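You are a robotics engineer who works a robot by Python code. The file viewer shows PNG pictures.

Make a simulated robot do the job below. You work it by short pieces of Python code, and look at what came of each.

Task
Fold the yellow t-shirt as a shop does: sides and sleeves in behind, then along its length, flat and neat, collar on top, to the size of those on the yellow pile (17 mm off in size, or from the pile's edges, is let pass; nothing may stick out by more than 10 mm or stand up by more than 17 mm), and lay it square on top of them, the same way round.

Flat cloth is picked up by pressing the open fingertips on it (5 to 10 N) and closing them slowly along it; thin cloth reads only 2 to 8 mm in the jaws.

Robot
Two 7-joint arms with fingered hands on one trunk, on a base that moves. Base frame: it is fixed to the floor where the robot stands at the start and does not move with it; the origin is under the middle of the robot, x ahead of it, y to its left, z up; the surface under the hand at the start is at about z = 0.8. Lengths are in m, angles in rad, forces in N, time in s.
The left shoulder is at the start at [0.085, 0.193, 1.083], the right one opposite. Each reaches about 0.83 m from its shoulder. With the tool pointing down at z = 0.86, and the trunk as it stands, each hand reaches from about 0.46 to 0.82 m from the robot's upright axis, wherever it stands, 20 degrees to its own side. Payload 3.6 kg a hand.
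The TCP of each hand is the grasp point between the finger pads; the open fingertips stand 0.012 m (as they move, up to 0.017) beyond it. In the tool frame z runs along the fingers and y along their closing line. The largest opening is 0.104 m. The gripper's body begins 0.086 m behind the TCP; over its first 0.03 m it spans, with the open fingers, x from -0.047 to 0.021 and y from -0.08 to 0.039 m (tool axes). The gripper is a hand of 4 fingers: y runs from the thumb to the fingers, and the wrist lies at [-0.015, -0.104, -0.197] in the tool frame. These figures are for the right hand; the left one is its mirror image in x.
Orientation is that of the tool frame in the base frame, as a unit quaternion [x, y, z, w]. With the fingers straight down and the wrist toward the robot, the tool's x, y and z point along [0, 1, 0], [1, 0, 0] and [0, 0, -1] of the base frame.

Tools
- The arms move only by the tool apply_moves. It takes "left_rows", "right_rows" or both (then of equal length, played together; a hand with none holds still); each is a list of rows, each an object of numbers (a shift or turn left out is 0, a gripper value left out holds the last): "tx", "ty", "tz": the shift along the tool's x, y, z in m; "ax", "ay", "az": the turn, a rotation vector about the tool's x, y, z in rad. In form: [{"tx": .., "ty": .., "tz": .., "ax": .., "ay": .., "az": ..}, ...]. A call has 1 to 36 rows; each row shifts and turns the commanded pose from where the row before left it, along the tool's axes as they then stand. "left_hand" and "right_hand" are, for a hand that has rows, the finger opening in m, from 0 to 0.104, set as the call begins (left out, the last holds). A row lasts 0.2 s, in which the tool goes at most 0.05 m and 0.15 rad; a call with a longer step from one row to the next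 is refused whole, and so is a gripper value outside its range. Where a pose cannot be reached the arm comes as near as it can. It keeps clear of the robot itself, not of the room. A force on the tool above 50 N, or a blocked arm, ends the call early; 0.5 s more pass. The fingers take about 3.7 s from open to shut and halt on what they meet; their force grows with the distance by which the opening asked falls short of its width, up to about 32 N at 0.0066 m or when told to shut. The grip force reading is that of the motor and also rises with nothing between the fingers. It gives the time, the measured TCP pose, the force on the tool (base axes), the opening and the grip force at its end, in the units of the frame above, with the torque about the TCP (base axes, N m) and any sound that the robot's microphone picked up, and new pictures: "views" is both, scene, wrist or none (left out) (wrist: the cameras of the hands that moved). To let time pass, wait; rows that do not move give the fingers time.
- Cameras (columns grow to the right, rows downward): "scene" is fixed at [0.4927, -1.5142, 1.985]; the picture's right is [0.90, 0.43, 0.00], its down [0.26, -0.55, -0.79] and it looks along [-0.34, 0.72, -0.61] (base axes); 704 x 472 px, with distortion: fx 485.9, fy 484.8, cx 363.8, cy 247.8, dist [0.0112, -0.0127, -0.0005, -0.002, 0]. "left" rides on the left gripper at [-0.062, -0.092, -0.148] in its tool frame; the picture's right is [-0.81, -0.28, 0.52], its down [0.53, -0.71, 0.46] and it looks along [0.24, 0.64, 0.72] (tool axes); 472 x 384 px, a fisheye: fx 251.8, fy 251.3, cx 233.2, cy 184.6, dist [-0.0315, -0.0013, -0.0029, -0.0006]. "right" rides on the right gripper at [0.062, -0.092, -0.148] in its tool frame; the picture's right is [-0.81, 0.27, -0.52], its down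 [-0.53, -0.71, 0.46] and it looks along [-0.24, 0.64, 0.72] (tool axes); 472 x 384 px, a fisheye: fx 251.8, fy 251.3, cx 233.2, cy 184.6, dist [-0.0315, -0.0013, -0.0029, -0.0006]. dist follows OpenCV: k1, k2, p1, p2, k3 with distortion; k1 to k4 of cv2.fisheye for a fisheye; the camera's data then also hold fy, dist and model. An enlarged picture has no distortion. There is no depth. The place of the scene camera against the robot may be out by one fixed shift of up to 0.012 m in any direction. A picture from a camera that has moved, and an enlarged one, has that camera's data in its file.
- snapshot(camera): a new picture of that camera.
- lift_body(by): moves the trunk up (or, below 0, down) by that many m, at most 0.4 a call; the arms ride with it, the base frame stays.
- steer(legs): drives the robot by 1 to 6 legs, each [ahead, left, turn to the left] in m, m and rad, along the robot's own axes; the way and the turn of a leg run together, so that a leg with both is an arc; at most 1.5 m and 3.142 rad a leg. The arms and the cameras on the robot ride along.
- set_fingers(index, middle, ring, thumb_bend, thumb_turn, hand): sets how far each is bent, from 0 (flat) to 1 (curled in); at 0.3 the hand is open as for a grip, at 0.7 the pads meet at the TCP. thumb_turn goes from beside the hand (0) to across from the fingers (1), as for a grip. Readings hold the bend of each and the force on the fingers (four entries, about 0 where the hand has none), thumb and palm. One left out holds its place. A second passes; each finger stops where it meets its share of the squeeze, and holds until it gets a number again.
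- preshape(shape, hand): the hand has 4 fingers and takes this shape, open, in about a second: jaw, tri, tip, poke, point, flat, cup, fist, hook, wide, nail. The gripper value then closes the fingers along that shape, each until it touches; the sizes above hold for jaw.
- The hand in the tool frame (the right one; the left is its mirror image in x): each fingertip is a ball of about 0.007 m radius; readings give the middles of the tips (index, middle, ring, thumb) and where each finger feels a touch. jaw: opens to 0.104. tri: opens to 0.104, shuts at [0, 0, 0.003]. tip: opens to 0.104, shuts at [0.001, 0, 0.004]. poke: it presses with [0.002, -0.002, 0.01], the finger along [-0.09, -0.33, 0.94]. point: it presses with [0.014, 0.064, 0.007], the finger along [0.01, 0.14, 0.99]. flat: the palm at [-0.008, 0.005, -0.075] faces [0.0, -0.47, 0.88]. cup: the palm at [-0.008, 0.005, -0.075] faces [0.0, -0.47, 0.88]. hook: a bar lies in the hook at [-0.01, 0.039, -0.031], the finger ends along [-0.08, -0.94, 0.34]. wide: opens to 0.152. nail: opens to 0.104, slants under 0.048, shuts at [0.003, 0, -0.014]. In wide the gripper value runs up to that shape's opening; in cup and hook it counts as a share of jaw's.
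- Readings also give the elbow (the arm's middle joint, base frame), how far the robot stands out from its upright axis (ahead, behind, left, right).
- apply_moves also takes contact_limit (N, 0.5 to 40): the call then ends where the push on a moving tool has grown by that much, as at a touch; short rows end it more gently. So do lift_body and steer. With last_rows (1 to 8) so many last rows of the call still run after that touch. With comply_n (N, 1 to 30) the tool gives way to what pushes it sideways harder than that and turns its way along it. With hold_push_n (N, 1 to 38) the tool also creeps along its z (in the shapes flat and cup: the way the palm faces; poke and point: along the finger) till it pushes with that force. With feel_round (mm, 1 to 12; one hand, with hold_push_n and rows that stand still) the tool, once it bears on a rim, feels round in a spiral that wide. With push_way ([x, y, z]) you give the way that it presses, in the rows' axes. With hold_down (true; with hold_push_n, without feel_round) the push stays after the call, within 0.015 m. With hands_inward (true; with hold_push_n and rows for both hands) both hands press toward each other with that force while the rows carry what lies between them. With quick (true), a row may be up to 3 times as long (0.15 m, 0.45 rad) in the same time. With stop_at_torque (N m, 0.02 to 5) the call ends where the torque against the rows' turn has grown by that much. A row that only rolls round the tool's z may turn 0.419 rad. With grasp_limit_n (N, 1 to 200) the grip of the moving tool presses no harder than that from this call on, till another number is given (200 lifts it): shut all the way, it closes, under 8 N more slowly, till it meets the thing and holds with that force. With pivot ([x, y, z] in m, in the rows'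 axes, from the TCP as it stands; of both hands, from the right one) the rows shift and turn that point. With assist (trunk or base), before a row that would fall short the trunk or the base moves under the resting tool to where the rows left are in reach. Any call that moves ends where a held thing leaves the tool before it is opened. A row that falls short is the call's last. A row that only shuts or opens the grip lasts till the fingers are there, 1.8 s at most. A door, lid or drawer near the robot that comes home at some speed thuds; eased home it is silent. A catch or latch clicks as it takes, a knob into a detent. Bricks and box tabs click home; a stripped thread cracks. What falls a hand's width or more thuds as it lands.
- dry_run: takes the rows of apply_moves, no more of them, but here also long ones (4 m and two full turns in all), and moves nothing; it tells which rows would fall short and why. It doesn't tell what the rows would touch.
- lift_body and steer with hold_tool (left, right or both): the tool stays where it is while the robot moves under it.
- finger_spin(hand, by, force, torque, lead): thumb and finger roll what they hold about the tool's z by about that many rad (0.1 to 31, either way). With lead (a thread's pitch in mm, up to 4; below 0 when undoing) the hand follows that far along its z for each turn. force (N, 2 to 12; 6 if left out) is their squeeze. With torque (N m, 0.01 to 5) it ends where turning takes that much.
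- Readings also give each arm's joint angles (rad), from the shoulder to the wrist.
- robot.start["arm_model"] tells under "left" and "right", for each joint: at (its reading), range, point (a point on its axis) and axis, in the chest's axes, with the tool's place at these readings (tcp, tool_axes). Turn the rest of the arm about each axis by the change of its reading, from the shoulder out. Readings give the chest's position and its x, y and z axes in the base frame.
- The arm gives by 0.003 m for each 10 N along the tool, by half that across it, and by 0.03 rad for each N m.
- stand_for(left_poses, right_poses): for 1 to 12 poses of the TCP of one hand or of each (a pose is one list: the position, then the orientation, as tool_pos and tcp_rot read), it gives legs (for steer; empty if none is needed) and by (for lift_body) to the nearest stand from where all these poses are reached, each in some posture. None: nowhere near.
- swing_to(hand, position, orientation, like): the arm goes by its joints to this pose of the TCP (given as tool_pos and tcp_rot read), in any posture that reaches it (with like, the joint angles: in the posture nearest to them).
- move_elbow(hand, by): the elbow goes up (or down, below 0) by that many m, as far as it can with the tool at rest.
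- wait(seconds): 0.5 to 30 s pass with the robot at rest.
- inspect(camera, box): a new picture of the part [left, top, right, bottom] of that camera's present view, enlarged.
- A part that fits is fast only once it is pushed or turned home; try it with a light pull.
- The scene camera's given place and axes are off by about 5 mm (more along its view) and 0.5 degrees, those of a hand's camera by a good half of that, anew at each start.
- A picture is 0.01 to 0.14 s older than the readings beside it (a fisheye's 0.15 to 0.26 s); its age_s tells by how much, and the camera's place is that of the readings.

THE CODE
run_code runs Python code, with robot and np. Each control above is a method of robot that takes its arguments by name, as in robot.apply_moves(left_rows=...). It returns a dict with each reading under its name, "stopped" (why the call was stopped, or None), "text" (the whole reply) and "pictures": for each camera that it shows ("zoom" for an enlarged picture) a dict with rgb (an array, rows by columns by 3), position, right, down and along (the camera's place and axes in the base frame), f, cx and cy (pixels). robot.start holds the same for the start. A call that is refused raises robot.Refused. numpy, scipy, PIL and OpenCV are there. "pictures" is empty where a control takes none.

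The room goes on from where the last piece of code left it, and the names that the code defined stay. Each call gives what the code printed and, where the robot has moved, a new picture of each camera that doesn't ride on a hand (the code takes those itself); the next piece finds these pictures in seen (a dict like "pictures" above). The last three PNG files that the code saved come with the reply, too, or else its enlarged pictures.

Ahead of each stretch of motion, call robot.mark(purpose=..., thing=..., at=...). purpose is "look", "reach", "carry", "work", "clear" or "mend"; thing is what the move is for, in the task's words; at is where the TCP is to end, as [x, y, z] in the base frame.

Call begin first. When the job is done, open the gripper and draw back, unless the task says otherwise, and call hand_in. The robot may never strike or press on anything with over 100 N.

Request:
begin()

```text
The code runs in /workdir/runs/start0.
clock: 0.0
left_tool_pos: [0.4657, 0.1354, 1.0144]
left_tcp_rot: [0.707, 0.707, 0.0, 0.0]
left_wrist_force: [0.0, 0.0, 0.0]
left_torque: [0.0, 0.0, 0.0]
left_opening: 0.1036
left_finger_force: 0.1
left_shape: jaw
left_bend: [0.3, 0.3, 0.3, 0.3, 0.97]
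left_finger forces: [0.1, 0.1, 0.1, 0.0, 0.1, 0.1]
left_fingertips: [[-0.0061, 0.0582, 0.0028], [0.0112, 0.0593, 0.0044], [0.0283, 0.0596, -0.0002], [0.0014, -0.0593, 0.0026]]
left_joint angles: [2.316, 0.897, -1.253, 2.265, 1.295, -1.702, 1.302]
left_elbow: [0.297, 0.419, 1.126]
right_tool_pos: [0.4393, -0.2503, 1.0458]
right_tcp_rot: [0.707, 0.707, 0.0, 0.0]
right_wrist_force: [0.0, 0.0, 0.0]
right_torque: [0.0, 0.0, 0.0]
right_opening: 0.1036
right_finger_force: 0.1
right_shape: jaw
right_bend: [0.3, 0.3, 0.3, 0.3, 0.97]
right_finger forces: [0.0, 0.0, 0.0, 0.0, 0.1, 0.0]
right_fingertips: [[0.0054, 0.0576, 0.003], [-0.0106, 0.0596, 0.0034], [-0.0287, 0.0583, 0.0004], [0.0006, -0.0583, 0.0016]]
right_joint angles: [2.175, 1.253, -0.948, 2.274, -1.702, 1.703, -2.189]
right_elbow: [0.204, -0.482, 1.102]
trunk travel left (down, up): [-0.313, 0.223]
robot x, y, heading: [-0.0045, 0.0049, 0.001]
stands out: [0.54, 0.28, 0.49, 0.55]
chest position: [0.068, 0.0, 1.0936]
chest axes: [[0.8328, 0.0, -0.5536], [0.0, 1.0, 0.0], [0.5536, 0.0, 0.8328]]
at 0 s; pictures: scene
```

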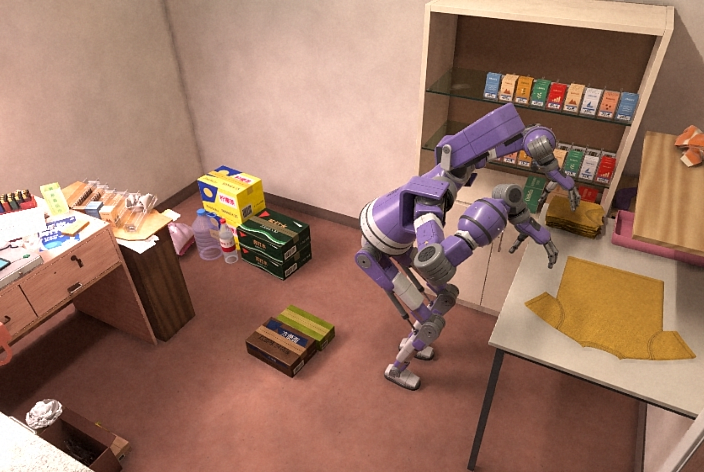

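```python
import numpy as np, cv2
from PIL import Image
print(robot.start.keys())
print({k:v for k,v in robot.start['pictures']['scene'].items() if k!='rgb'})
print(robot.start['arm_model'])
def save(p,name):
    Image.fromarray(p['rgb']).save(name)
z1=robot.inspect(camera='scene',box=[490,170,704,400])['pictures']['zoom']
print({k:v for k,v in z1.items() if k!='rgb'}, z1['rgb'].shape)
save(z1,'z1.png')
l=robot.snapshot(camera='left')['pictures']['left']; r=robot.snapshot(camera='right')['pictures']['right']
save(l,'l.png'); save(r,'r.png')
print({k:v for k,v in l.items() if k!='rgb'})
```

```text
dict_keys(['stopped', 'text', 'clock', 'left_tool_pos', 'left_tcp_rot', 'left_wrist_force', 'left_torque', 'left_opening', 'left_finger_force', 'left_shape', 'left_bend', 'left_finger forces', 'left_fingertips', 'left_joint angles', 'left_elbow', 'right_tool_pos', 'right_tcp_rot', 'right_wrist_force', 'right_torque', 'right_opening', 'right_finger_force', 'right_shape', 'right_bend', 'right_finger forces', 'right_fingertips', 'right_joint angles', 'right_elbow', 'trunk travel left (down, up)', 'robot x, y, heading', 'stands out', 'chest position', 'chest axes', 'pictures', 'arm_model'])
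{'position': array([ 0.4927, -1.5142,  1.985 ]), 'right': array([0.9015, 0.4328, 0.    ]), 'down': array([ 0.2635, -0.5488, -0.7934]), 'along': array([-0.3434,  0.7152, -0.6088]), 'f': 485.9, 'cx': 363.8, 'cy': 247.8, 'fy': 484.8, 'dist': array([ 0.0112, -0.0127, -0.0005, -0.002 ,  0.    ]), 'model': 'radial', 'age_s': 0.04}
{'left': {'at': [2.31553, 0.89745, -1.2535, 2.26509, 1.29416, -1.70187, 1.30167], 'range': [[-1.15192, 2.96706], [-0.40143, 2.56563], [-2.56563, 2.56563], [0.03491, 2.51327], [-2.86234, 2.86234], [-2.00713, 2.00713], [-3.00197, 3.00197]], 'point': [[0.02, 0.1246, 0.0], [0.02, 0.1926, 0.0], [0.0629, 0.2658, 0.0396], [0.1728, 0.4192, 0.1532], [0.186, 0.3376, 0.2034], [0.1789, 0.1505, 0.2607], [0.2308, 0.1505, 0.2424]], 'axis': [[0.0, -1.0, 0.0], [-0.6777, 0.0, 0.7353], [-0.4586, -0.7817, -0.4227], [0.8232, -0.1946, -0.5333], [0.0362, 0.9555, -0.2927], [-0.3202, -0.2663, -0.9091], [-0.9433, 0.0007, 0.3321]], 'slides': [False, False, False, False, False, False, False], 'tcp': [0.3751, 0.1353, 0.1542], 'tool_axes': [[0.0005, 1.0, -0.0006], [0.8329, -0.0001, 0.5535], [0.5535, -0.0008, -0.8329]]}, 'right': {'at': [2.17468, 1.25262, -0.94824, 2.27364, -1.70117, 1.70396, -2.18829], 'range': [[-1.15192, 2.96706], [-0.40143, 2.56563], [-2.56563, 2.56563], [0.03491, 2.51327], [-2.86234, 2.86234], [-2.00713, 2.00713], [-3.00197, 3.00197]], 'point': [[0.02, -0.1246, 0.0], [0.02, -0.1926, 0.0], [0.0441, -0.2815, 0.0166], [0.1092, -0.4815, 0.0822], [0.1267, -0.4234, 0.1574], [0.1395, -0.2652, 0.2722], [0.1914, -0.2653, 0.2539]], 'axis': [[0.0, -1.0, 0.0], [0.5678, 0.0, -0.8231], [0.2575, -0.9498, 0.1776], [-0.9172, -0.1824, 0.3541], [0.0655, 0.8078, 0.5858], [-0.2704, 0.5795, -0.7688], [0.9433, -0.0002, -0.3319]], 'slides': [False, False, False, False, False, False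, False], 'tcp': [0.3357, -0.2503, 0.1657], 'tool_axes': [[0.0004, 1.0, 0.0005], [0.8328, -0.0006, 0.5536], [0.5536, 0.0002, -0.8328]]}}
{'position': array([ 0.4927, -1.5142,  1.985 ]), 'right': array([0.9015, 0.4328, 0.    ]), 'down': array([ 0.2635, -0.5488, -0.7934]), 'along': array([-0.3434,  0.7152, -0.6088]), 'f': 997.0, 'cx': -56.3, 'cy': 159.9, 'age_s': 0.04} (474, 704, 3)
{'position': array([0.3733, 0.0727, 1.1629]), 'right': array([-0.2744, -0.8113, -0.5162]), 'down': array([-0.7133,  0.5318, -0.4565]), 'along': array([ 0.6449,  0.243 , -0.7246]), 'f': 251.8, 'cx': 233.2, 'cy': 184.6, 'fy': 251.3, 'dist': array([-0.0315, -0.0013, -0.0029, -0.0006]), 'model': 'fisheye', 'age_s': 0.178}
at 0 s; pictures: z1.png, l.png, r.png
```

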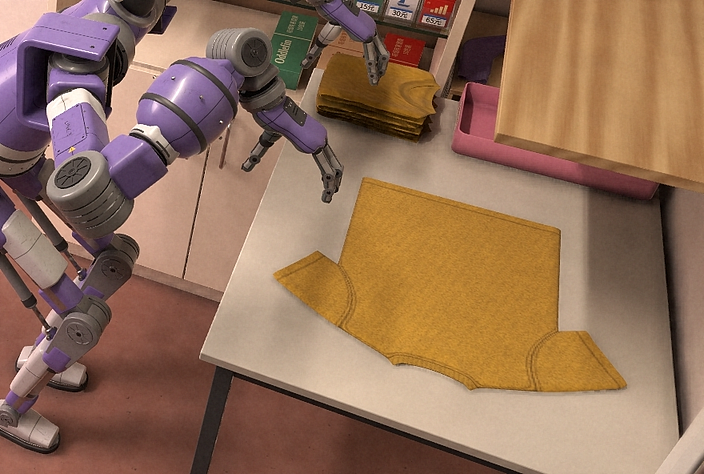

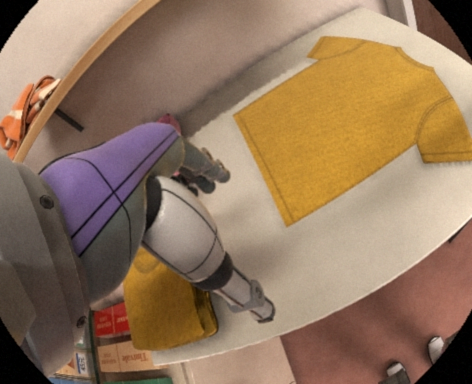

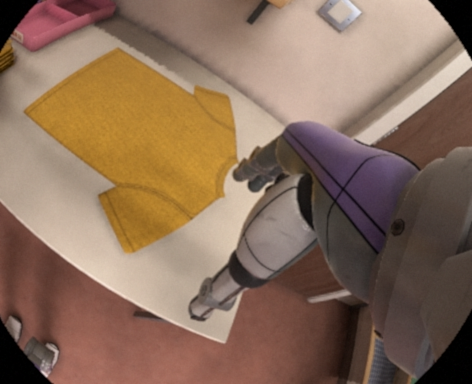

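```python
def proj(p,P):
    P=np.asarray(P,float); sh=P.shape[:-1]; P=P.reshape(-1,3)-p['position']
    X=P@p['right'];Y=P@p['down'];Z=P@p['along']
    fy=p.get('fy',p['f']); m=p.get('model')
    if m=='fisheye':
        r=np.hypot(X,Y); th=np.arctan2(r,Z); k=p['dist']
        td=th*(1+k[0]*th**2+k[1]*th**4+k[2]*th**6+k[3]*th**8)
        x=X/np.maximum(r,1e-9)*td;y=Y/np.maximum(r,1e-9)*td
    else:
        x=X/Z;y=Y/Z
        if m=='radial':
            k1,k2,p1,p2,k3=p['dist']; r2=x*x+y*y; c=1+k1*r2+k2*r2**2+k3*r2**3
            x,y=x*c+2*p1*x*y+p2*(r2+2*x*x), y*c+p1*(r2+2*y*y)+2*p2*x*y
    return np.stack([p['f']*x+p['cx'],fy*y+p['cy']],-1).reshape(sh+(2,))
def ray(p,uv):
    u,v=uv; fy=p.get('fy',p['f']); x=(u-p['cx'])/p['f'];y=(v-p['cy'])/fy; m=p.get('model')
    if m=='fisheye':
        td=np.hypot(x,y); k=p['dist']; th=td
        for i in range(30): th=td/(1+k[0]*th**2+k[1]*th**4+k[2]*th**6+k[3]*th**8)
        d=np.array([x/td*np.sin(th),y/td*np.sin(th),np.cos(th)])
    else:
        if m=='radial':
            x,y=cv2.undistortPoints(np.array([[[x,y]]],float),np.eye(3),np.array(p['dist']))[0,0]
        d=np.array([x,y,1.])
    d=d[0]*p['right']+d[1]*p['down']+d[2]*p['along']
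    return d/np.linalg.norm(d)
def onz(p,uv,z):
    d=ray(p,uv); return p['position']+d*(z-p['position'][2])/d[2]
def tri(lst):
    A=np.zeros((3,3));b=np.zeros(3)
    for p,uv in lst:
        d=ray(p,uv);M=np.eye(3)-np.outer(d,d);A+=M;b+=M@p['position']
    X=np.linalg.solve(A,b)
    return X,[np.round(np.linalg.norm(np.cross(X-p['position'],ray(p,uv))),4) for p,uv in lst]
def ortho(p,z,xr,yr,res=0.001,grid=0.05,name=None):
    # picture: up = +x, left = +y
    xs=np.arange(xr[1],xr[0],-res); ys=np.arange(yr[1],yr[0],-res)
    Y,X=np.meshgrid(ys,xs); P=np.stack([X,Y,np.full_like(X,z)],-1)
    uv=proj(p,P).astype(np.float32)
    im=cv2.remap(p['rgb'],uv[...,0],uv[...,1],cv2.INTER_CUBIC)
    raw=im.copy()
    if grid:
        ov=im.copy()
        for x in np.arange(np.ceil(xr[0]/grid)*grid,xr[1],grid):
            r=int(round((xr[1]-x)/res)); cv2.line(ov,(0,r),(im.shape[1],r),(0,120,255),1); cv2.putText(im,'%.2f'%x,(2,r-2),0,0.4,(0,0,255),1);cv2.putText(ov,'%.2f'%x,(2,r-2),0,0.4,(0,0,255),1)
        for y in np.arange(np.ceil(yr[0]/grid)*grid,yr[1],grid):
            c=int(round((yr[1]-y)/res)); cv2.line(ov,(c,0),(c,im.shape[0]),(0,120,255),1); cv2.putText(im,'%.2f'%y,(c+2,12),0,0.4,(0,0,255),1);cv2.putText(ov,'%.2f'%y,(c+2,12),0,0.4,(0,0,255),1)
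        im=cv2.addWeighted(im,0.65,ov,0.35,0)
    if name: Image.fromarray(im).save(name)
    return raw
def zoom(cam,box,name=None):
    z=robot.inspect(camera=cam,box=box)['pictures']['zoom']
    if name: save(z,name)
    return z
zp=zoom('scene',[535,180,625,250],'zp.png')
zs=zoom('scene',[515,245,704,372],'zs.png')
ortho(z1,0.8,(0.25,1.1),(-0.6,0.55),name='o.png');
```

```text
at 0 s; pictures: zp.png, zs.png, o.png
```

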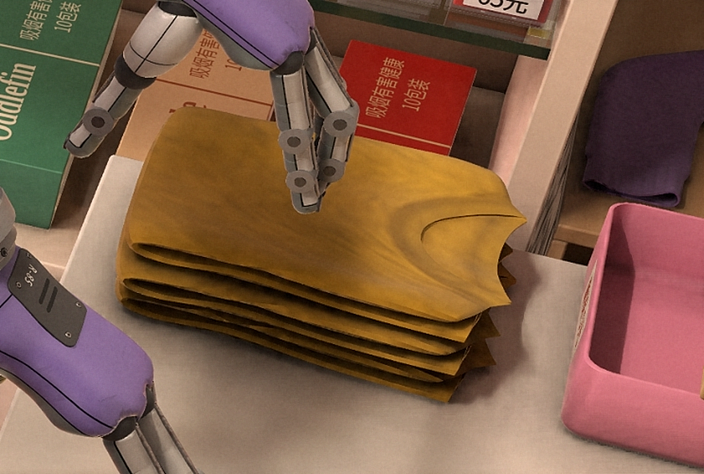

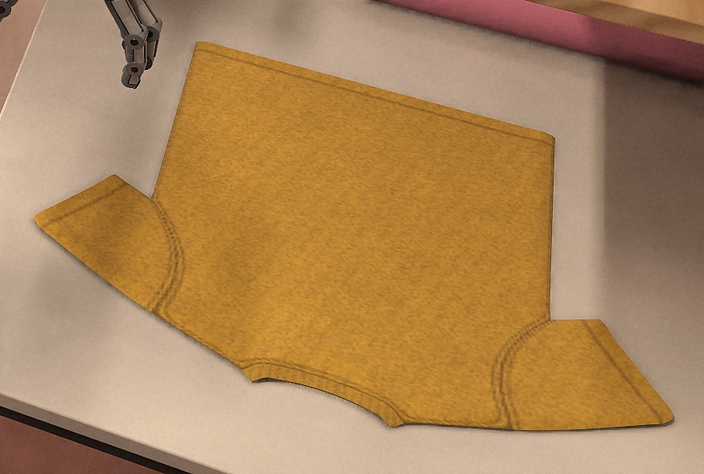

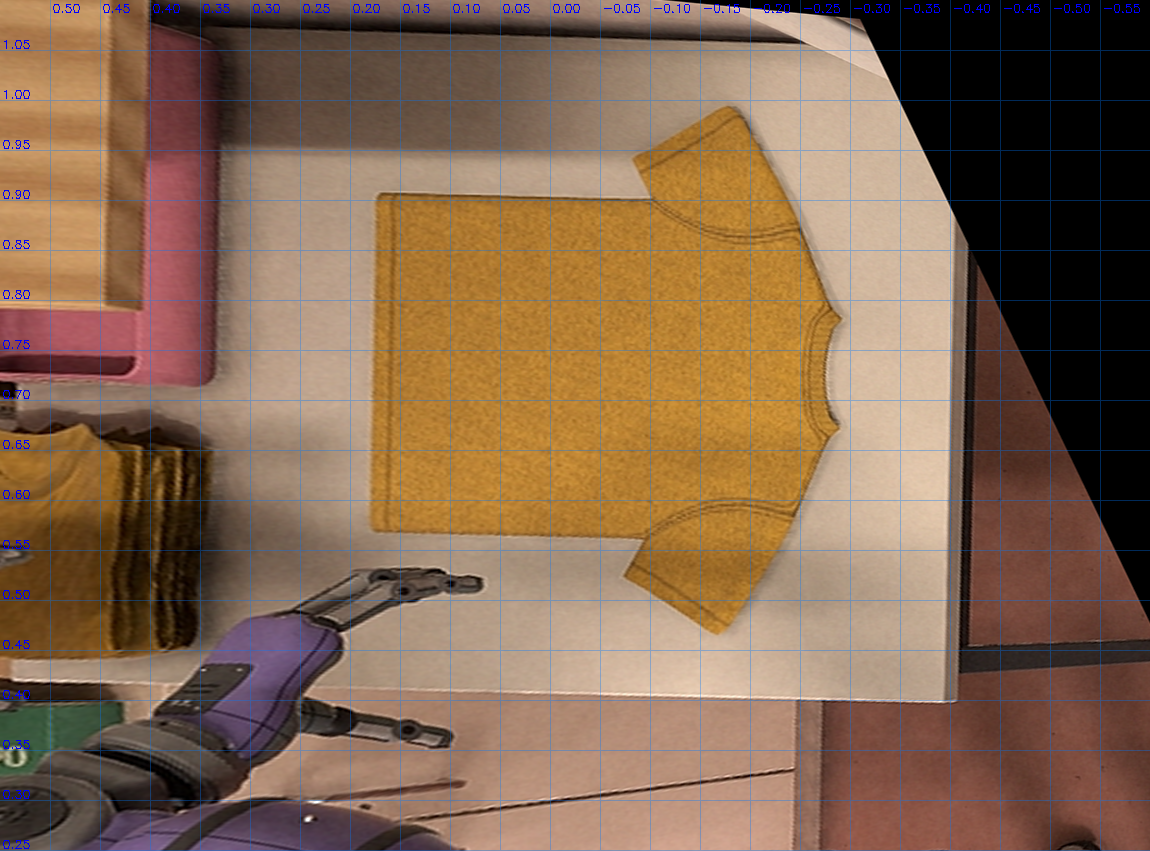

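```python
zl=zoom('left',[100,225,260,375],'zl.png')
zl2=zoom('left',[220,20,472,240],'zl2.png')
zr=zoom('right',[0,30,270,270],'zr.png')
for z in (zl,zl2,zr): print(z['rgb'].shape)
```

```text
(472, 472, 3)
(472, 472, 3)
(472, 472, 3)
at 0 s; pictures: zl.png, zl2.png, zr.png
```

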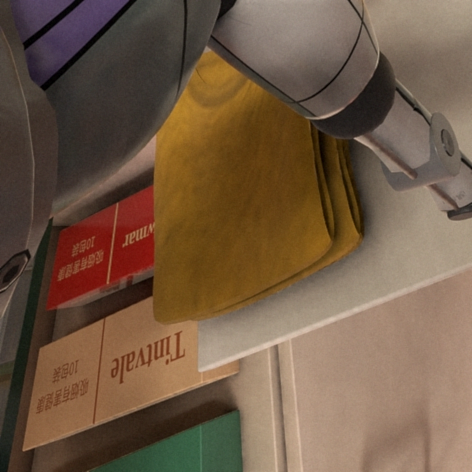

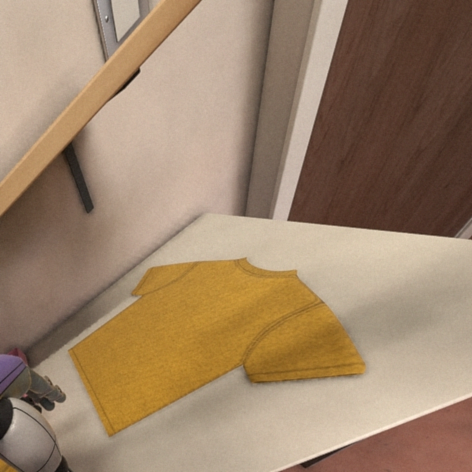

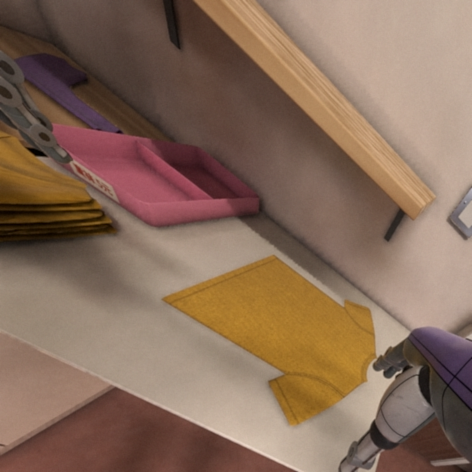

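```python
np.set_printoptions(precision=4,suppress=True)
pts={'hemN':[(zs,(197,42)),(zl2,(110,437)),(zr,(163,298))],
'hemF':[(zs,(554,137)),(zl2,(69,351)),(zr,(275,256))],
'slvN_top':[(zs,(34,218)),(zl2,(366,372)),(zr,(292,425))],
'slvN_low':[(zs,(115,175)),(zl2,(250,382)),(zr,(269,382))],
'colN':[(zs,(252,381)),(zl2,(296,270)),(zr,(366,381))],
'colF':[(zs,(397,427)),(zl2,(246,258))],
'slvF_low':[(zs,(600,320)),(zl2,(131,295)),(zr,(344,302))],
'tabNL':[(zp,(111,155)),(zl,(199,371))],
'tabNR':[(z1,(200,355)),(r,(225,342))],
'shelf':[(z1,(496,135)),(zr,(437,197))],
}
for k,v in pts.items(): print(k,*tri(v), onz(*v[0],0.8))
ortho(l,0.8,(0.35,1.1),(-0.45,0.6),name='o1.png');ortho(r,0.8,(0.35,1.1),(-0.45,0.6),name='o2.png');
z2=zoom('scene',[590,100,704,280],'z2.png')
```

```text
hemN [0.5561 0.1354 0.8153] [np.float64(0.0158), np.float64(0.0096), np.float64(0.0063)] [0.5697 0.175  0.8   ]
hemF [0.8921 0.1333 0.8052] [np.float64(0.0191), np.float64(0.0112), np.float64(0.0081)] [0.9078 0.17   0.8   ]
slvN_top [ 0.4561 -0.1949  0.8177] [np.float64(0.0119), np.float64(0.0048), np.float64(0.0075)] [ 0.4668 -0.1686  0.8   ]
slvN_low [ 0.5137 -0.1066  0.8167] [np.float64(0.0135), np.float64(0.0037), np.float64(0.0104)] [ 0.5256 -0.0746  0.8   ]
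colN [ 0.6594 -0.3089  0.8098] [np.float64(0.0132), np.float64(0.005), np.float64(0.0091)] [ 0.6731 -0.2894  0.8   ]
colF [ 0.7727 -0.3123  0.8119] [np.float64(0.0123), np.float64(0.0123)] [ 0.7869 -0.2896  0.8   ]
slvF_low [ 0.9245 -0.1145  0.8054] [np.float64(0.0191), np.float64(0.0054), np.float64(0.014)] [ 0.942 -0.083  0.8  ]
tabNL [0.4127 0.4384 0.8508] [np.float64(0.0125), np.float64(0.0125)] [0.4208 0.5368 0.8   ]
tabNR [ 0.3921 -0.4063  0.8066] [np.float64(0.008), np.float64(0.008)] [ 0.3995 -0.399   0.8   ]
shelf [ 0.6971 -0.1894  1.179 ] [np.float64(0.0004), np.float64(0.0004)] [0.7933 0.4347 0.8   ]
at 0 s; pictures: o1.png, o2.png, z2.png
```

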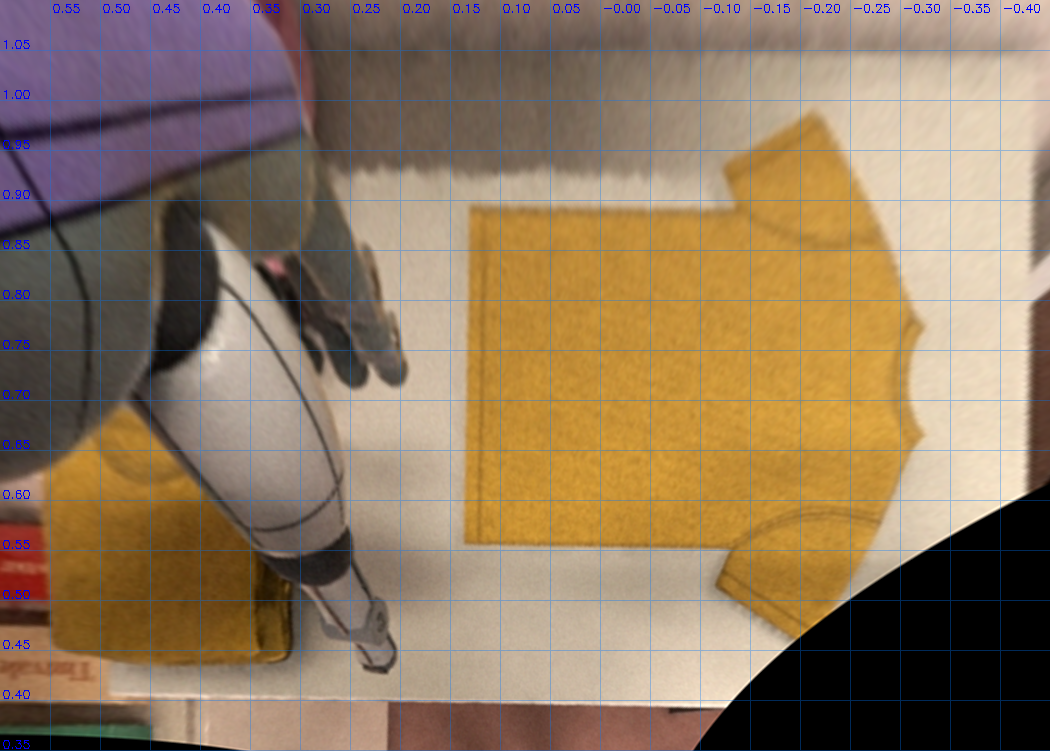

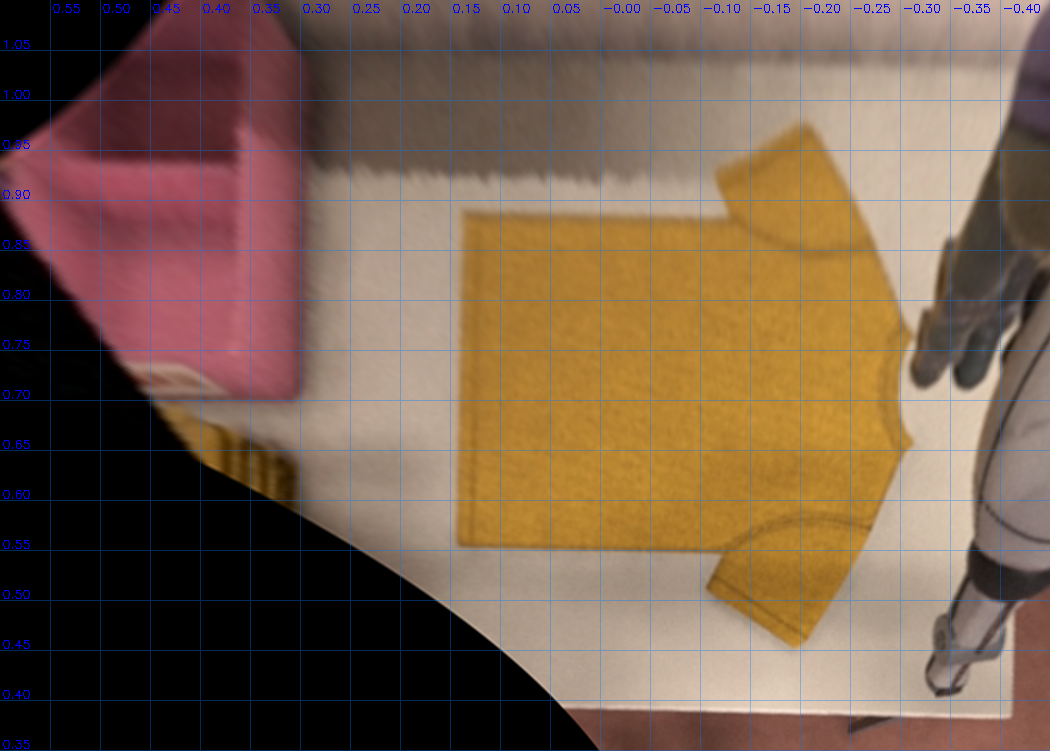

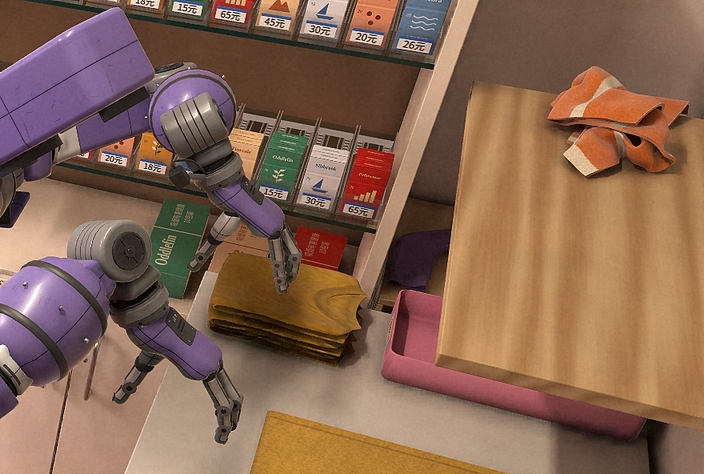

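```python
from scipy.spatial.transform import Rotation as Rot
S=robot.start
def TR(s,h): return np.array(s[h+'_tool_pos']), Rot.from_quat(s[h+'_tcp_rot']).as_matrix()
tips={}
for h in ('left','right'):
    p,R=TR(S,h); tips[h]=p+np.array(S[h+'_fingertips'])@R.T; print(h,tips[h])
za=zoom('scene',[500,225,570,275]); zb=zoom('scene',[532,175,602,222])
def draw(p,P,name,sc=1.5,col=(0,255,0)):
    im=cv2.resize(p['rgb'],None,fx=sc,fy=sc,interpolation=cv2.INTER_CUBIC)
    for uv in proj(p,np.array(P)):
        cv2.circle(im,tuple(np.round((uv+0.5)*sc-0.5).astype(int)),3,col,-1)
    Image.fromarray(im).save(name)
draw(za,tips['right'],'a.png',1);draw(zb,tips['left'],'b.png',1)
print(proj(za,tips['right']),proj(zb,tips['left']))
zc=zoom('scene',[600,335,680,372],'c.png')
```

```text
left [[0.5239 0.1293 1.0116]
 [0.525  0.1466 1.01  ]
 [0.5253 0.1637 1.0146]
 [0.4064 0.1368 1.0118]]
right [[ 0.4969 -0.2449  1.0428]
 [ 0.4989 -0.2609  1.0424]
 [ 0.4976 -0.279   1.0454]
 [ 0.381  -0.2497  1.0442]]
[[448.7326 377.1535]
 [446.6076 408.5745]
 [435.0498 433.2569]
 [ 85.5479 285.428 ]] [[362.955  395.0642]
 [371.2857 375.6604]
 [381.5175 342.0031]
 [ 33.0888 308.2142]]
at 0 s; pictures: a.png, b.png, c.png
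```

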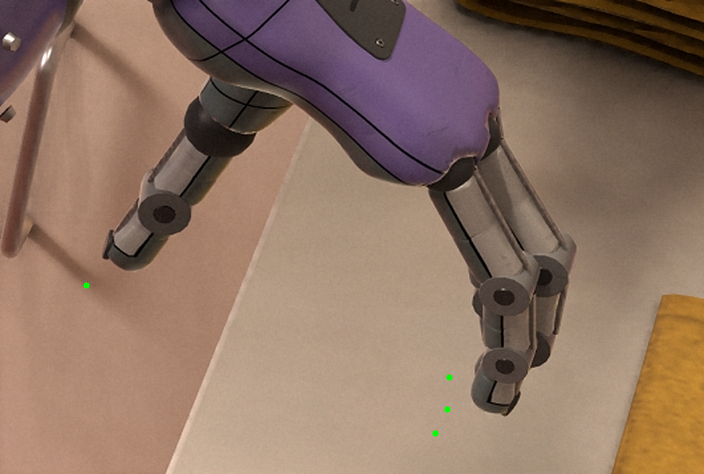

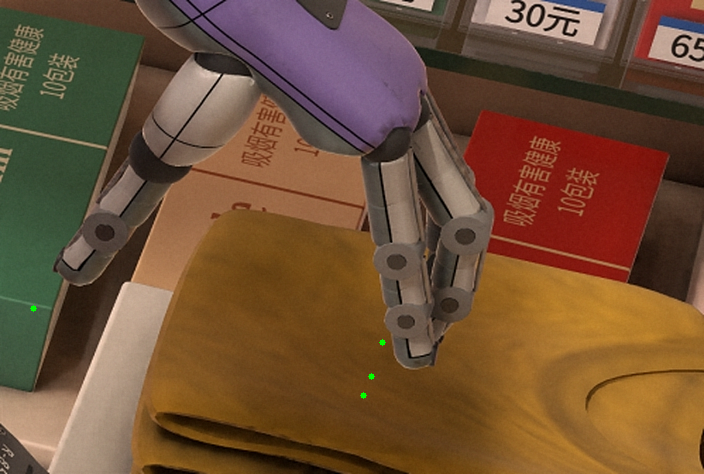

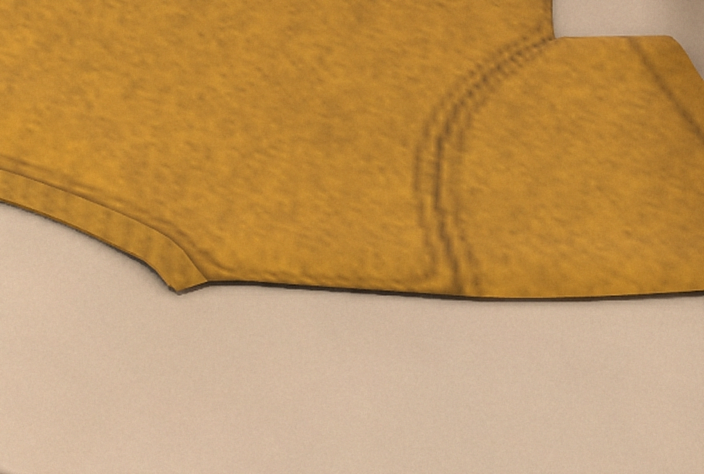

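```python
from scipy.optimize import least_squares
def corr(p,c):
    R=Rot.from_rotvec(c[3:]).as_matrix(); q=dict(p)
    q['position']=p['position']+c[:3]
    for k in('right','down','along'): q[k]=R@p[k]
    return q
obs=[] # (camname,pic,pointname,uv)
def cam_of(p):
    for n,q in(('s',zs),('l',l),('r',r)):
        if np.linalg.norm(p['position']-q['position'])<0.003: return n
P2={k:v for k,v in pts.items()}
P2['tabNL']=[(zb,(123,283)),(zl,(199,371))]
names=list(P2)
known=[(za,(127,250),tips['right'][3]),(za,(492,394),tips['right'][2]),(zb,(78,268),tips['left'][3]),(zb,(413,349),tips['left'][0])]
flat=['hemN','hemF','slvN_top','slvN_low','colN','colF','slvF_low']
def res(x):
    c={'s':x[:6],'l':x[6:12],'r':x[12:18]}; zt=x[18]; X=x[19:].reshape(-1,3); o=[]
    o+=list(c['s'][:3]/0.009)+list(c['s'][3:]/0.007)
    for n in 'lr': o+=list(c[n][:3]/0.0025)+list(c[n][3:]/0.004)
    for n,Xi in zip(names,X):
        for p,uv in P2[n]:
            q=corr(p,c[cam_of(p)]); sig=1.5 if cam_of(p)=='s' else 1.2
            o+=list((proj(q,Xi)-uv)/sig)
        if n in flat: o.append((Xi[2]-zt-0.004)/0.0015)
        if n.startswith('tab'): o.append((Xi[2]-zt)/0.001)
    for p,uv,Xi in known: o+=list((proj(corr(p,c['s']),Xi)-uv)/5)
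    return np.array(o)
x0=np.r_[np.zeros(18),0.8,np.concatenate([tri(P2[n])[0] for n in names])]
sol=least_squares(res,x0,loss='soft_l1'); x=sol.x
print(sol.cost,x[:6],x[6:12],x[12:18],x[18])
for n,X in zip(names,x[19:].reshape(-1,3)): print(n,X)
print(np.round(res(x),1))
CS=x[:6].copy(); CL=x[6:12].copy(); CR=x[12:18].copy()
```

```text
17.61032666141728 [-0.0022  0.0012 -0.0026 -0.0092  0.008   0.0011] [ 0.0003  0.0012 -0.0006  0.0025 -0.0017 -0.0028] [ 0.0008 -0.002  -0.0001 -0.0009 -0.0013  0.0008] 0.7989820963568596
hemN [0.5549 0.1356 0.8031]
hemF [0.8859 0.1272 0.8027]
slvN_top [ 0.454  -0.2006  0.8045]
slvN_low [ 0.5127 -0.1092  0.8038]
colN [ 0.6578 -0.316   0.8026]
colF [ 0.769  -0.3184  0.8029]
slvF_low [ 0.9206 -0.118   0.8027]
tabNL [0.4077 0.4925 0.7989]
tabNR [ 0.3869 -0.4155  0.7986]
shelf [ 0.6825 -0.1918  1.1792]
[-0.2  0.1 -0.3 -1.3  1.1  0.2  0.1  0.5 -0.2  0.6 -0.4 -0.7  0.3 -0.8
 -0.  -0.2 -0.3  0.2  0.  -0.1 -0.5 -0.5 -0.2  0.9  0.  -0.2  0.1 -0.4
 -0.7 -0.  -0.4 -0.2 -0.3  0.5 -0.3  0.2  0.1  0.   1.   0.4  0.9  0.7
  1.  -0.6 -1.2  0.5  0.3 -0.3  0.5  0.6  1.  -0.  -0.3 -0.4  0.1 -0.9
 -0.7 -0.  -0.1  0.   0.3 -0.   0.2 -2.  -0.2 -0.1 -0.1  0.  -0.1 -0.
  0.1 -1.   0.6  0.  -0.4  0.3 -7.7 -0.   0.7  1.   0.  -1.4  0.3  0.3
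 -0.4  0.   0.3]
at 0 s; pictures: none, as the robot has not moved
```

```python
cs=lambda p: corr(p,CS)
zsc,zpc,zlc,zrc=cs(zs),cs(zp),corr(zl,CL),corr(zr,CR)
ortho(zsc,0.803,(0.42,1.0),(-0.36,0.18),res=0.0006,name='a.png')
zr2=zoom('right',[0,20,70,100],'b.png')
zl3=zoom('left',[115,240,235,360],'c.png')
for n,uv in dict(hemN=(197,42),hemF=(554,137),pitN=(153,197),pitF=(551,320),slN_low=(115,175),slN_top=(34,218),shN=(152,311),shF=(512,430),colN=(252,381),colF=(397,427),slF_low=(600,320),slF_top=(675,422),colbN=(240,369),colbF=(413,424)).items(): print(n,onz(zsc,uv,0.803))
```

```text
hemN [0.5549 0.1353 0.803 ]
hemF [0.886  0.1271 0.803 ]
pitN [ 0.5489 -0.1227  0.803 ]
pitF [ 0.8825 -0.1362  0.803 ]
slN_low [ 0.5119 -0.1069  0.803 ]
slN_top [ 0.4541 -0.1979  0.803 ]
shN [ 0.5699 -0.2712  0.803 ]
shF [ 0.8536 -0.282   0.803 ]
colN [ 0.6574 -0.3173  0.803 ]
colF [ 0.7693 -0.3182  0.803 ]
slF_low [ 0.9205 -0.1184  0.803 ]
slF_top [ 0.9729 -0.2168  0.803 ]
colbN [ 0.6468 -0.3078  0.803 ]
colbF [ 0.7808 -0.3094  0.803 ]
at 0 s; pictures: a.png, b.png, c.png
```

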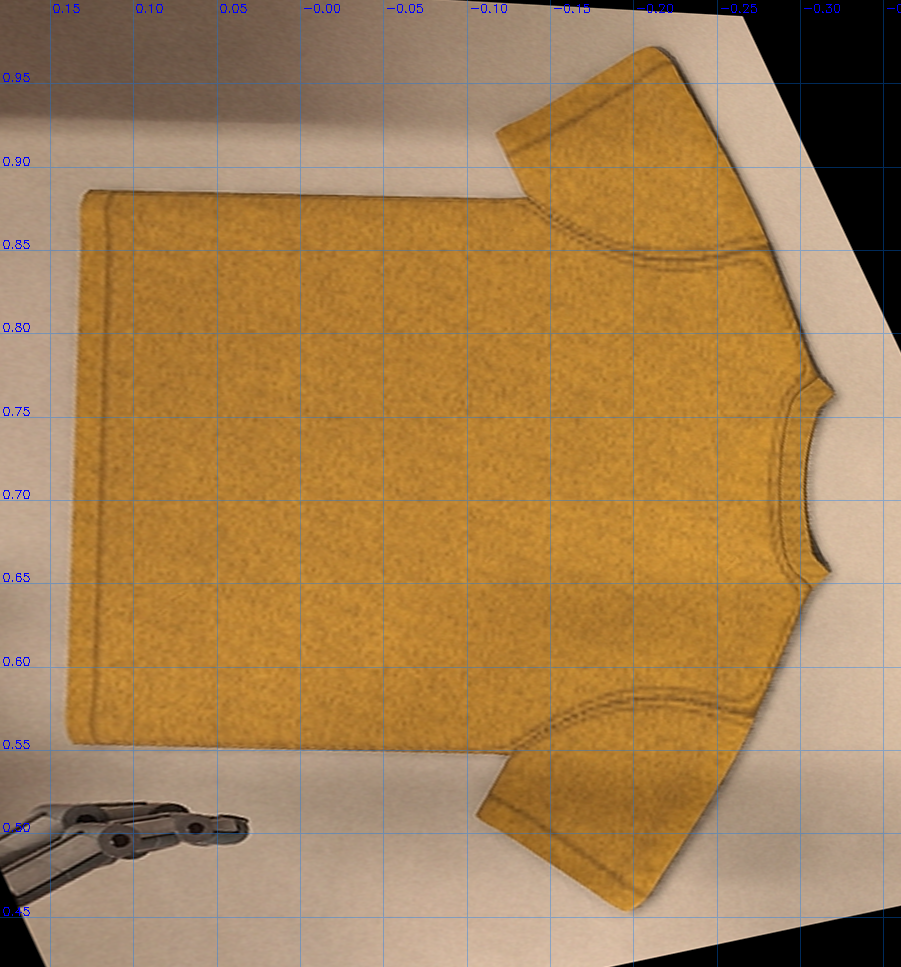

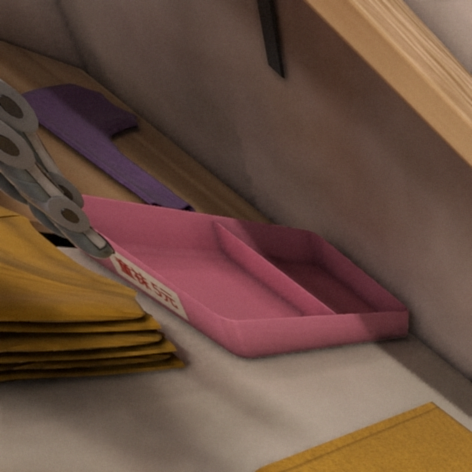

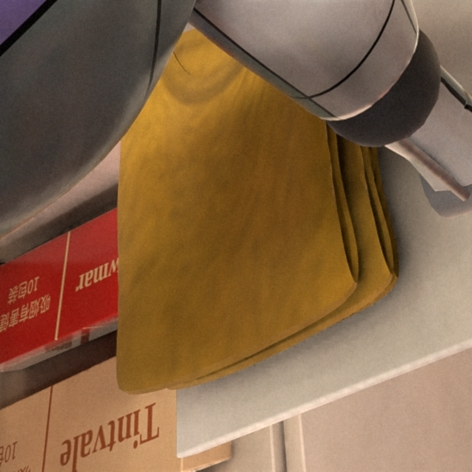

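```python
zl3c=corr(zl3,CL); zr2c=corr(zr2,CR)
print('nr',tri([(zpc,(130,243)),(zl3c,(357,283))]))
print('nl',tri([(zpc,(178,108)),(zl3c,(120,390))]))
print('neck',tri([(zpc,(421,237)),(zl3c,(190,73))]))
print('fr',tri([(zpc,(480,318)),(zr2c,(145,317))]))
print('fr bottom',tri([(zpc,(449,402)),(zr2c,(186,364))]))
print('nr bottom',tri([(zpc,(121,303)),(zl3c,(397,277))]))
for z in (0.85,0.86):
    print(z,[onz(zpc,uv,z) for uv in [(527,218),(511,302),(480,318),(495,172),(130,243),(178,108)]])
a=ortho(zpc,0.853,(0.38,0.72),(0.26,0.56),res=0.0005,grid=0.02,name='a.png')
b=ortho(corr(zl,CL),0.853,(0.38,0.72),(0.26,0.56),res=0.0005,grid=0.02,name='b.png')
zoom('scene',[570,190,612,243],'c.png');
```

```text
nr (array([0.439 , 0.2989, 0.8568]), [np.float64(0.0002), np.float64(0.0002)])
nl (array([0.4416, 0.4728, 0.856 ]), [np.float64(0.0003), np.float64(0.0003)])
neck (array([0.6024, 0.4063, 0.8504]), [np.float64(0.009), np.float64(0.009)])
fr (array([0.6388, 0.3252, 0.8399]), [np.float64(0.0033), np.float64(0.0033)])
fr bottom (array([0.6361, 0.2946, 0.8029]), [np.float64(0.0016), np.float64(0.0016)])
nr bottom (array([0.443 , 0.3066, 0.8087]), [np.float64(0.0001), np.float64(0.0001)])
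0.85 [array([0.6548, 0.4399, 0.85  ]), array([0.6534, 0.3401, 0.85  ]), array([0.6383, 0.315 , 0.85  ]), array([0.6326, 0.487 , 0.85  ]), array([0.4389, 0.31  , 0.85  ]), array([0.4412, 0.4829, 0.85  ])]
0.86 [array([0.6534, 0.4226, 0.86  ]), array([0.652 , 0.3237, 0.86  ]), array([0.637 , 0.2988, 0.86  ]), array([0.6313, 0.4693, 0.86  ]), array([0.4393, 0.2939, 0.86  ]), array([0.4416, 0.4653, 0.86  ])]
at 0 s; pictures: a.png, b.png, c.png
```

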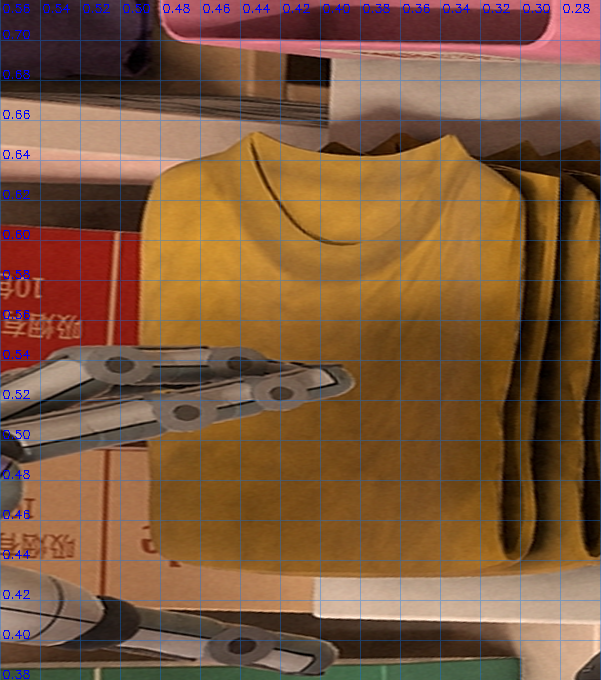

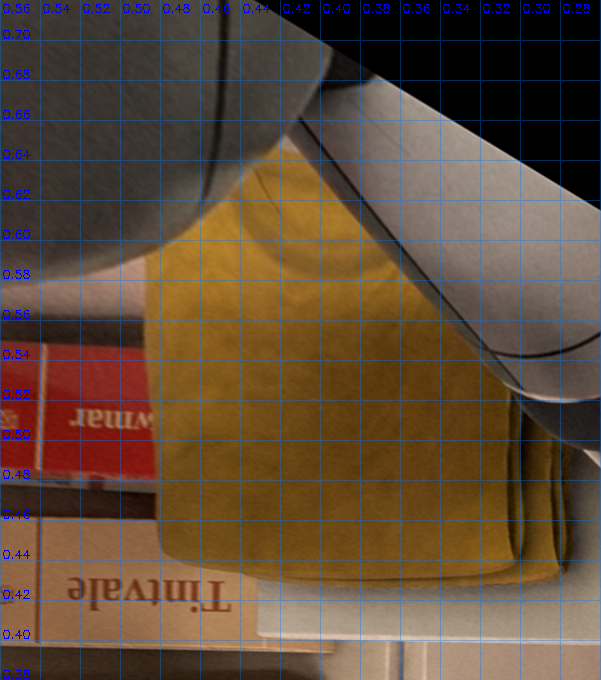

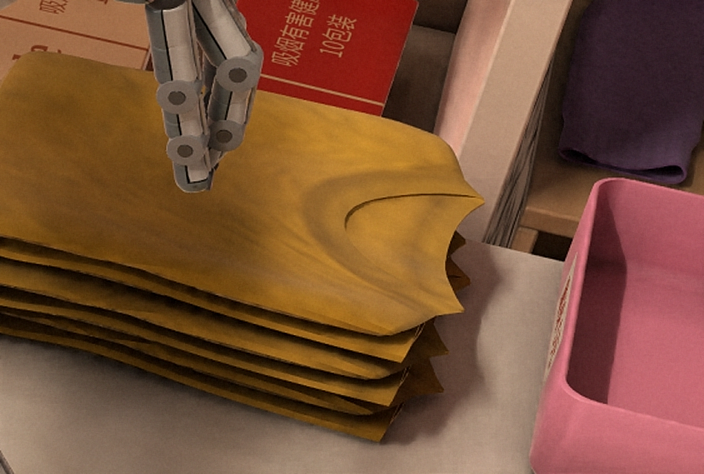

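```python
sc=cs(robot.start['pictures']['scene'])
for n,uv,z in [('cab floor1',(457,303),0),('cab floor2',(497,316),0),('box a',(335,338),0),('box b',(292,377),0),('box c',(247,351),0),('boxtop',(334,325),0.07),('leg',(472,468),0.05),('foot R toe',(419,386),0),('foot L toe',(433,356),0),('foot R heel',(384,376),0)]:
    print(n,onz(sc,uv,z))
z2c=cs(z2)
print('shelf far corner',onz(z2c,(472,82),1.179),'near',onz(z2c,(438,357),1.179),onz(z2c,(704,420),1.179),onz(z2c,(438,366),1.16))
Rd=np.array([[0,1,0],[1,0,0],[0,0,-1.]]).T
def Rt(yaw=0,tilt=0,roll=0):
    # yaw about base z; tilt>0: fingers point toward the tool's own +y side (forward); 
    return Rot.from_euler('z',yaw,degrees=True).as_matrix()@Rot.from_euler('y',-tilt,degrees=True).as_matrix()@Rot.from_euler('x',roll,degrees=True).as_matrix()@Rd
def rows_from(p0,R0,poses):
    rows=[];p,R=np.array(p0),R0
    for q,Q in poses:
        t=R.T@(np.array(q)-p); a=Rot.from_matrix(R.T@Q).as_rotvec()
        rows.append(dict(tx=float(t[0]),ty=float(t[1]),tz=float(t[2]),ax=float(a[0]),ay=float(a[1]),az=float(a[2]))); p,R=np.array(q),Q
    return rows
st=robot.start
def dry(L=None,Rr=None):
    kw={}
    if L: kw['left_rows']=rows_from(*TR(st,'left'),L)
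    if Rr: kw['right_rows']=rows_from(*TR(st,'right'),Rr)
    d=robot.dry_run(**kw); return d
d=dry([([0.58,0.11,0.815],Rt()),([0.63,0.11,0.87],Rt(0,-10)),([0.67,0.11,0.825],Rt(0,-20))],[([0.49,-0.18,0.815],Rt()),([0.62,-0.18,0.92],Rt(0,-10)),([0.745,-0.18,0.825],Rt(0,-20))])
print(d)
def pose7(p,R): return list(map(float,p))+list(map(float,Rot.from_matrix(R).as_quat()))
print(robot.stand_for(left_poses=[pose7([0.86,0.1,0.812],Rt()),pose7([0.76,0.1,0.82],Rt(0,30))],right_poses=[pose7([0.94,-0.19,0.812],Rt()),pose7([0.68,-0.19,0.82],Rt(0,30))]))
zoom('scene',[400,0,704,320],'a.png');zoom('scene',[340,150,560,400],'b.png');
```

```text
cab floor1 [0.0776 0.5382 0.    ]
cab floor2 [0.3116 0.5325 0.    ]
box a [-0.4355  0.0026 -0.    ]
box b [-0.5071 -0.3126  0.    ]
box c [-0.8101 -0.2716  0.    ]
boxtop [-0.4512  0.0274  0.07  ]
leg [ 0.4287 -0.4145  0.05  ]
foot R toe [ 0.0815 -0.0951  0.    ]
foot L toe [0.0815 0.1094 0.    ]
foot R heel [-0.0965 -0.1133  0.    ]
shelf far corner [0.7004 0.5363 1.179 ] near [ 0.6831 -0.2217  1.179 ] [ 0.9223 -0.2261  1.179 ] [ 0.6883 -0.2087  1.16  ]
{'stopped': None, 'text': 'right hand would fall short: row 3 (row 3: joint 7 at its end (1 is at the shoulder); short by 0.026 m and 0.035 rad; the last pose is in reach with the trunk moved by -0.2 m; with assist the robot looks for a place from which the rows are in reach)\nleft fingertips at the last pose, as now bent (base frame): [[0.723, 0.104, 0.802], [0.724, 0.121, 0.801], [0.726, 0.138, 0.804], [0.614, 0.11, 0.843]]\nright fingertips at the last pose, as now bent (base frame): [[0.799, -0.174, 0.802], [0.799, -0.191, 0.801], [0.8, -0.208, 0.805], [0.689, -0.18, 0.843]]', 'right hand would fall short': 'row 3 (row 3: joint 7 at its end (1 is at the shoulder); short by 0.026 m and 0.035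 rad; the last pose is in reach with the trunk moved by -0.2 m; with assist the robot looks for a place from which the rows are in reach)', 'left fingertips at the last pose, as now bent (base frame)': [[0.723, 0.104, 0.802], [0.724, 0.121, 0.801], [0.726, 0.138, 0.804], [0.614, 0.11, 0.843]], 'right fingertips at the last pose, as now bent (base frame)': [[0.799, -0.174, 0.802], [0.799, -0.191, 0.801], [0.8, -0.208, 0.805], [0.689, -0.18, 0.843]], 'pictures': {}}
{'stopped': None, 'text': 'legs: [[0.3, 0.15, 0.0]]\nby: 0.0', 'legs': [[0.3, 0.15, 0.0]], 'by': 0.0, 'pictures': {}}
at 0 s; pictures: scene, a.png, b.png
```

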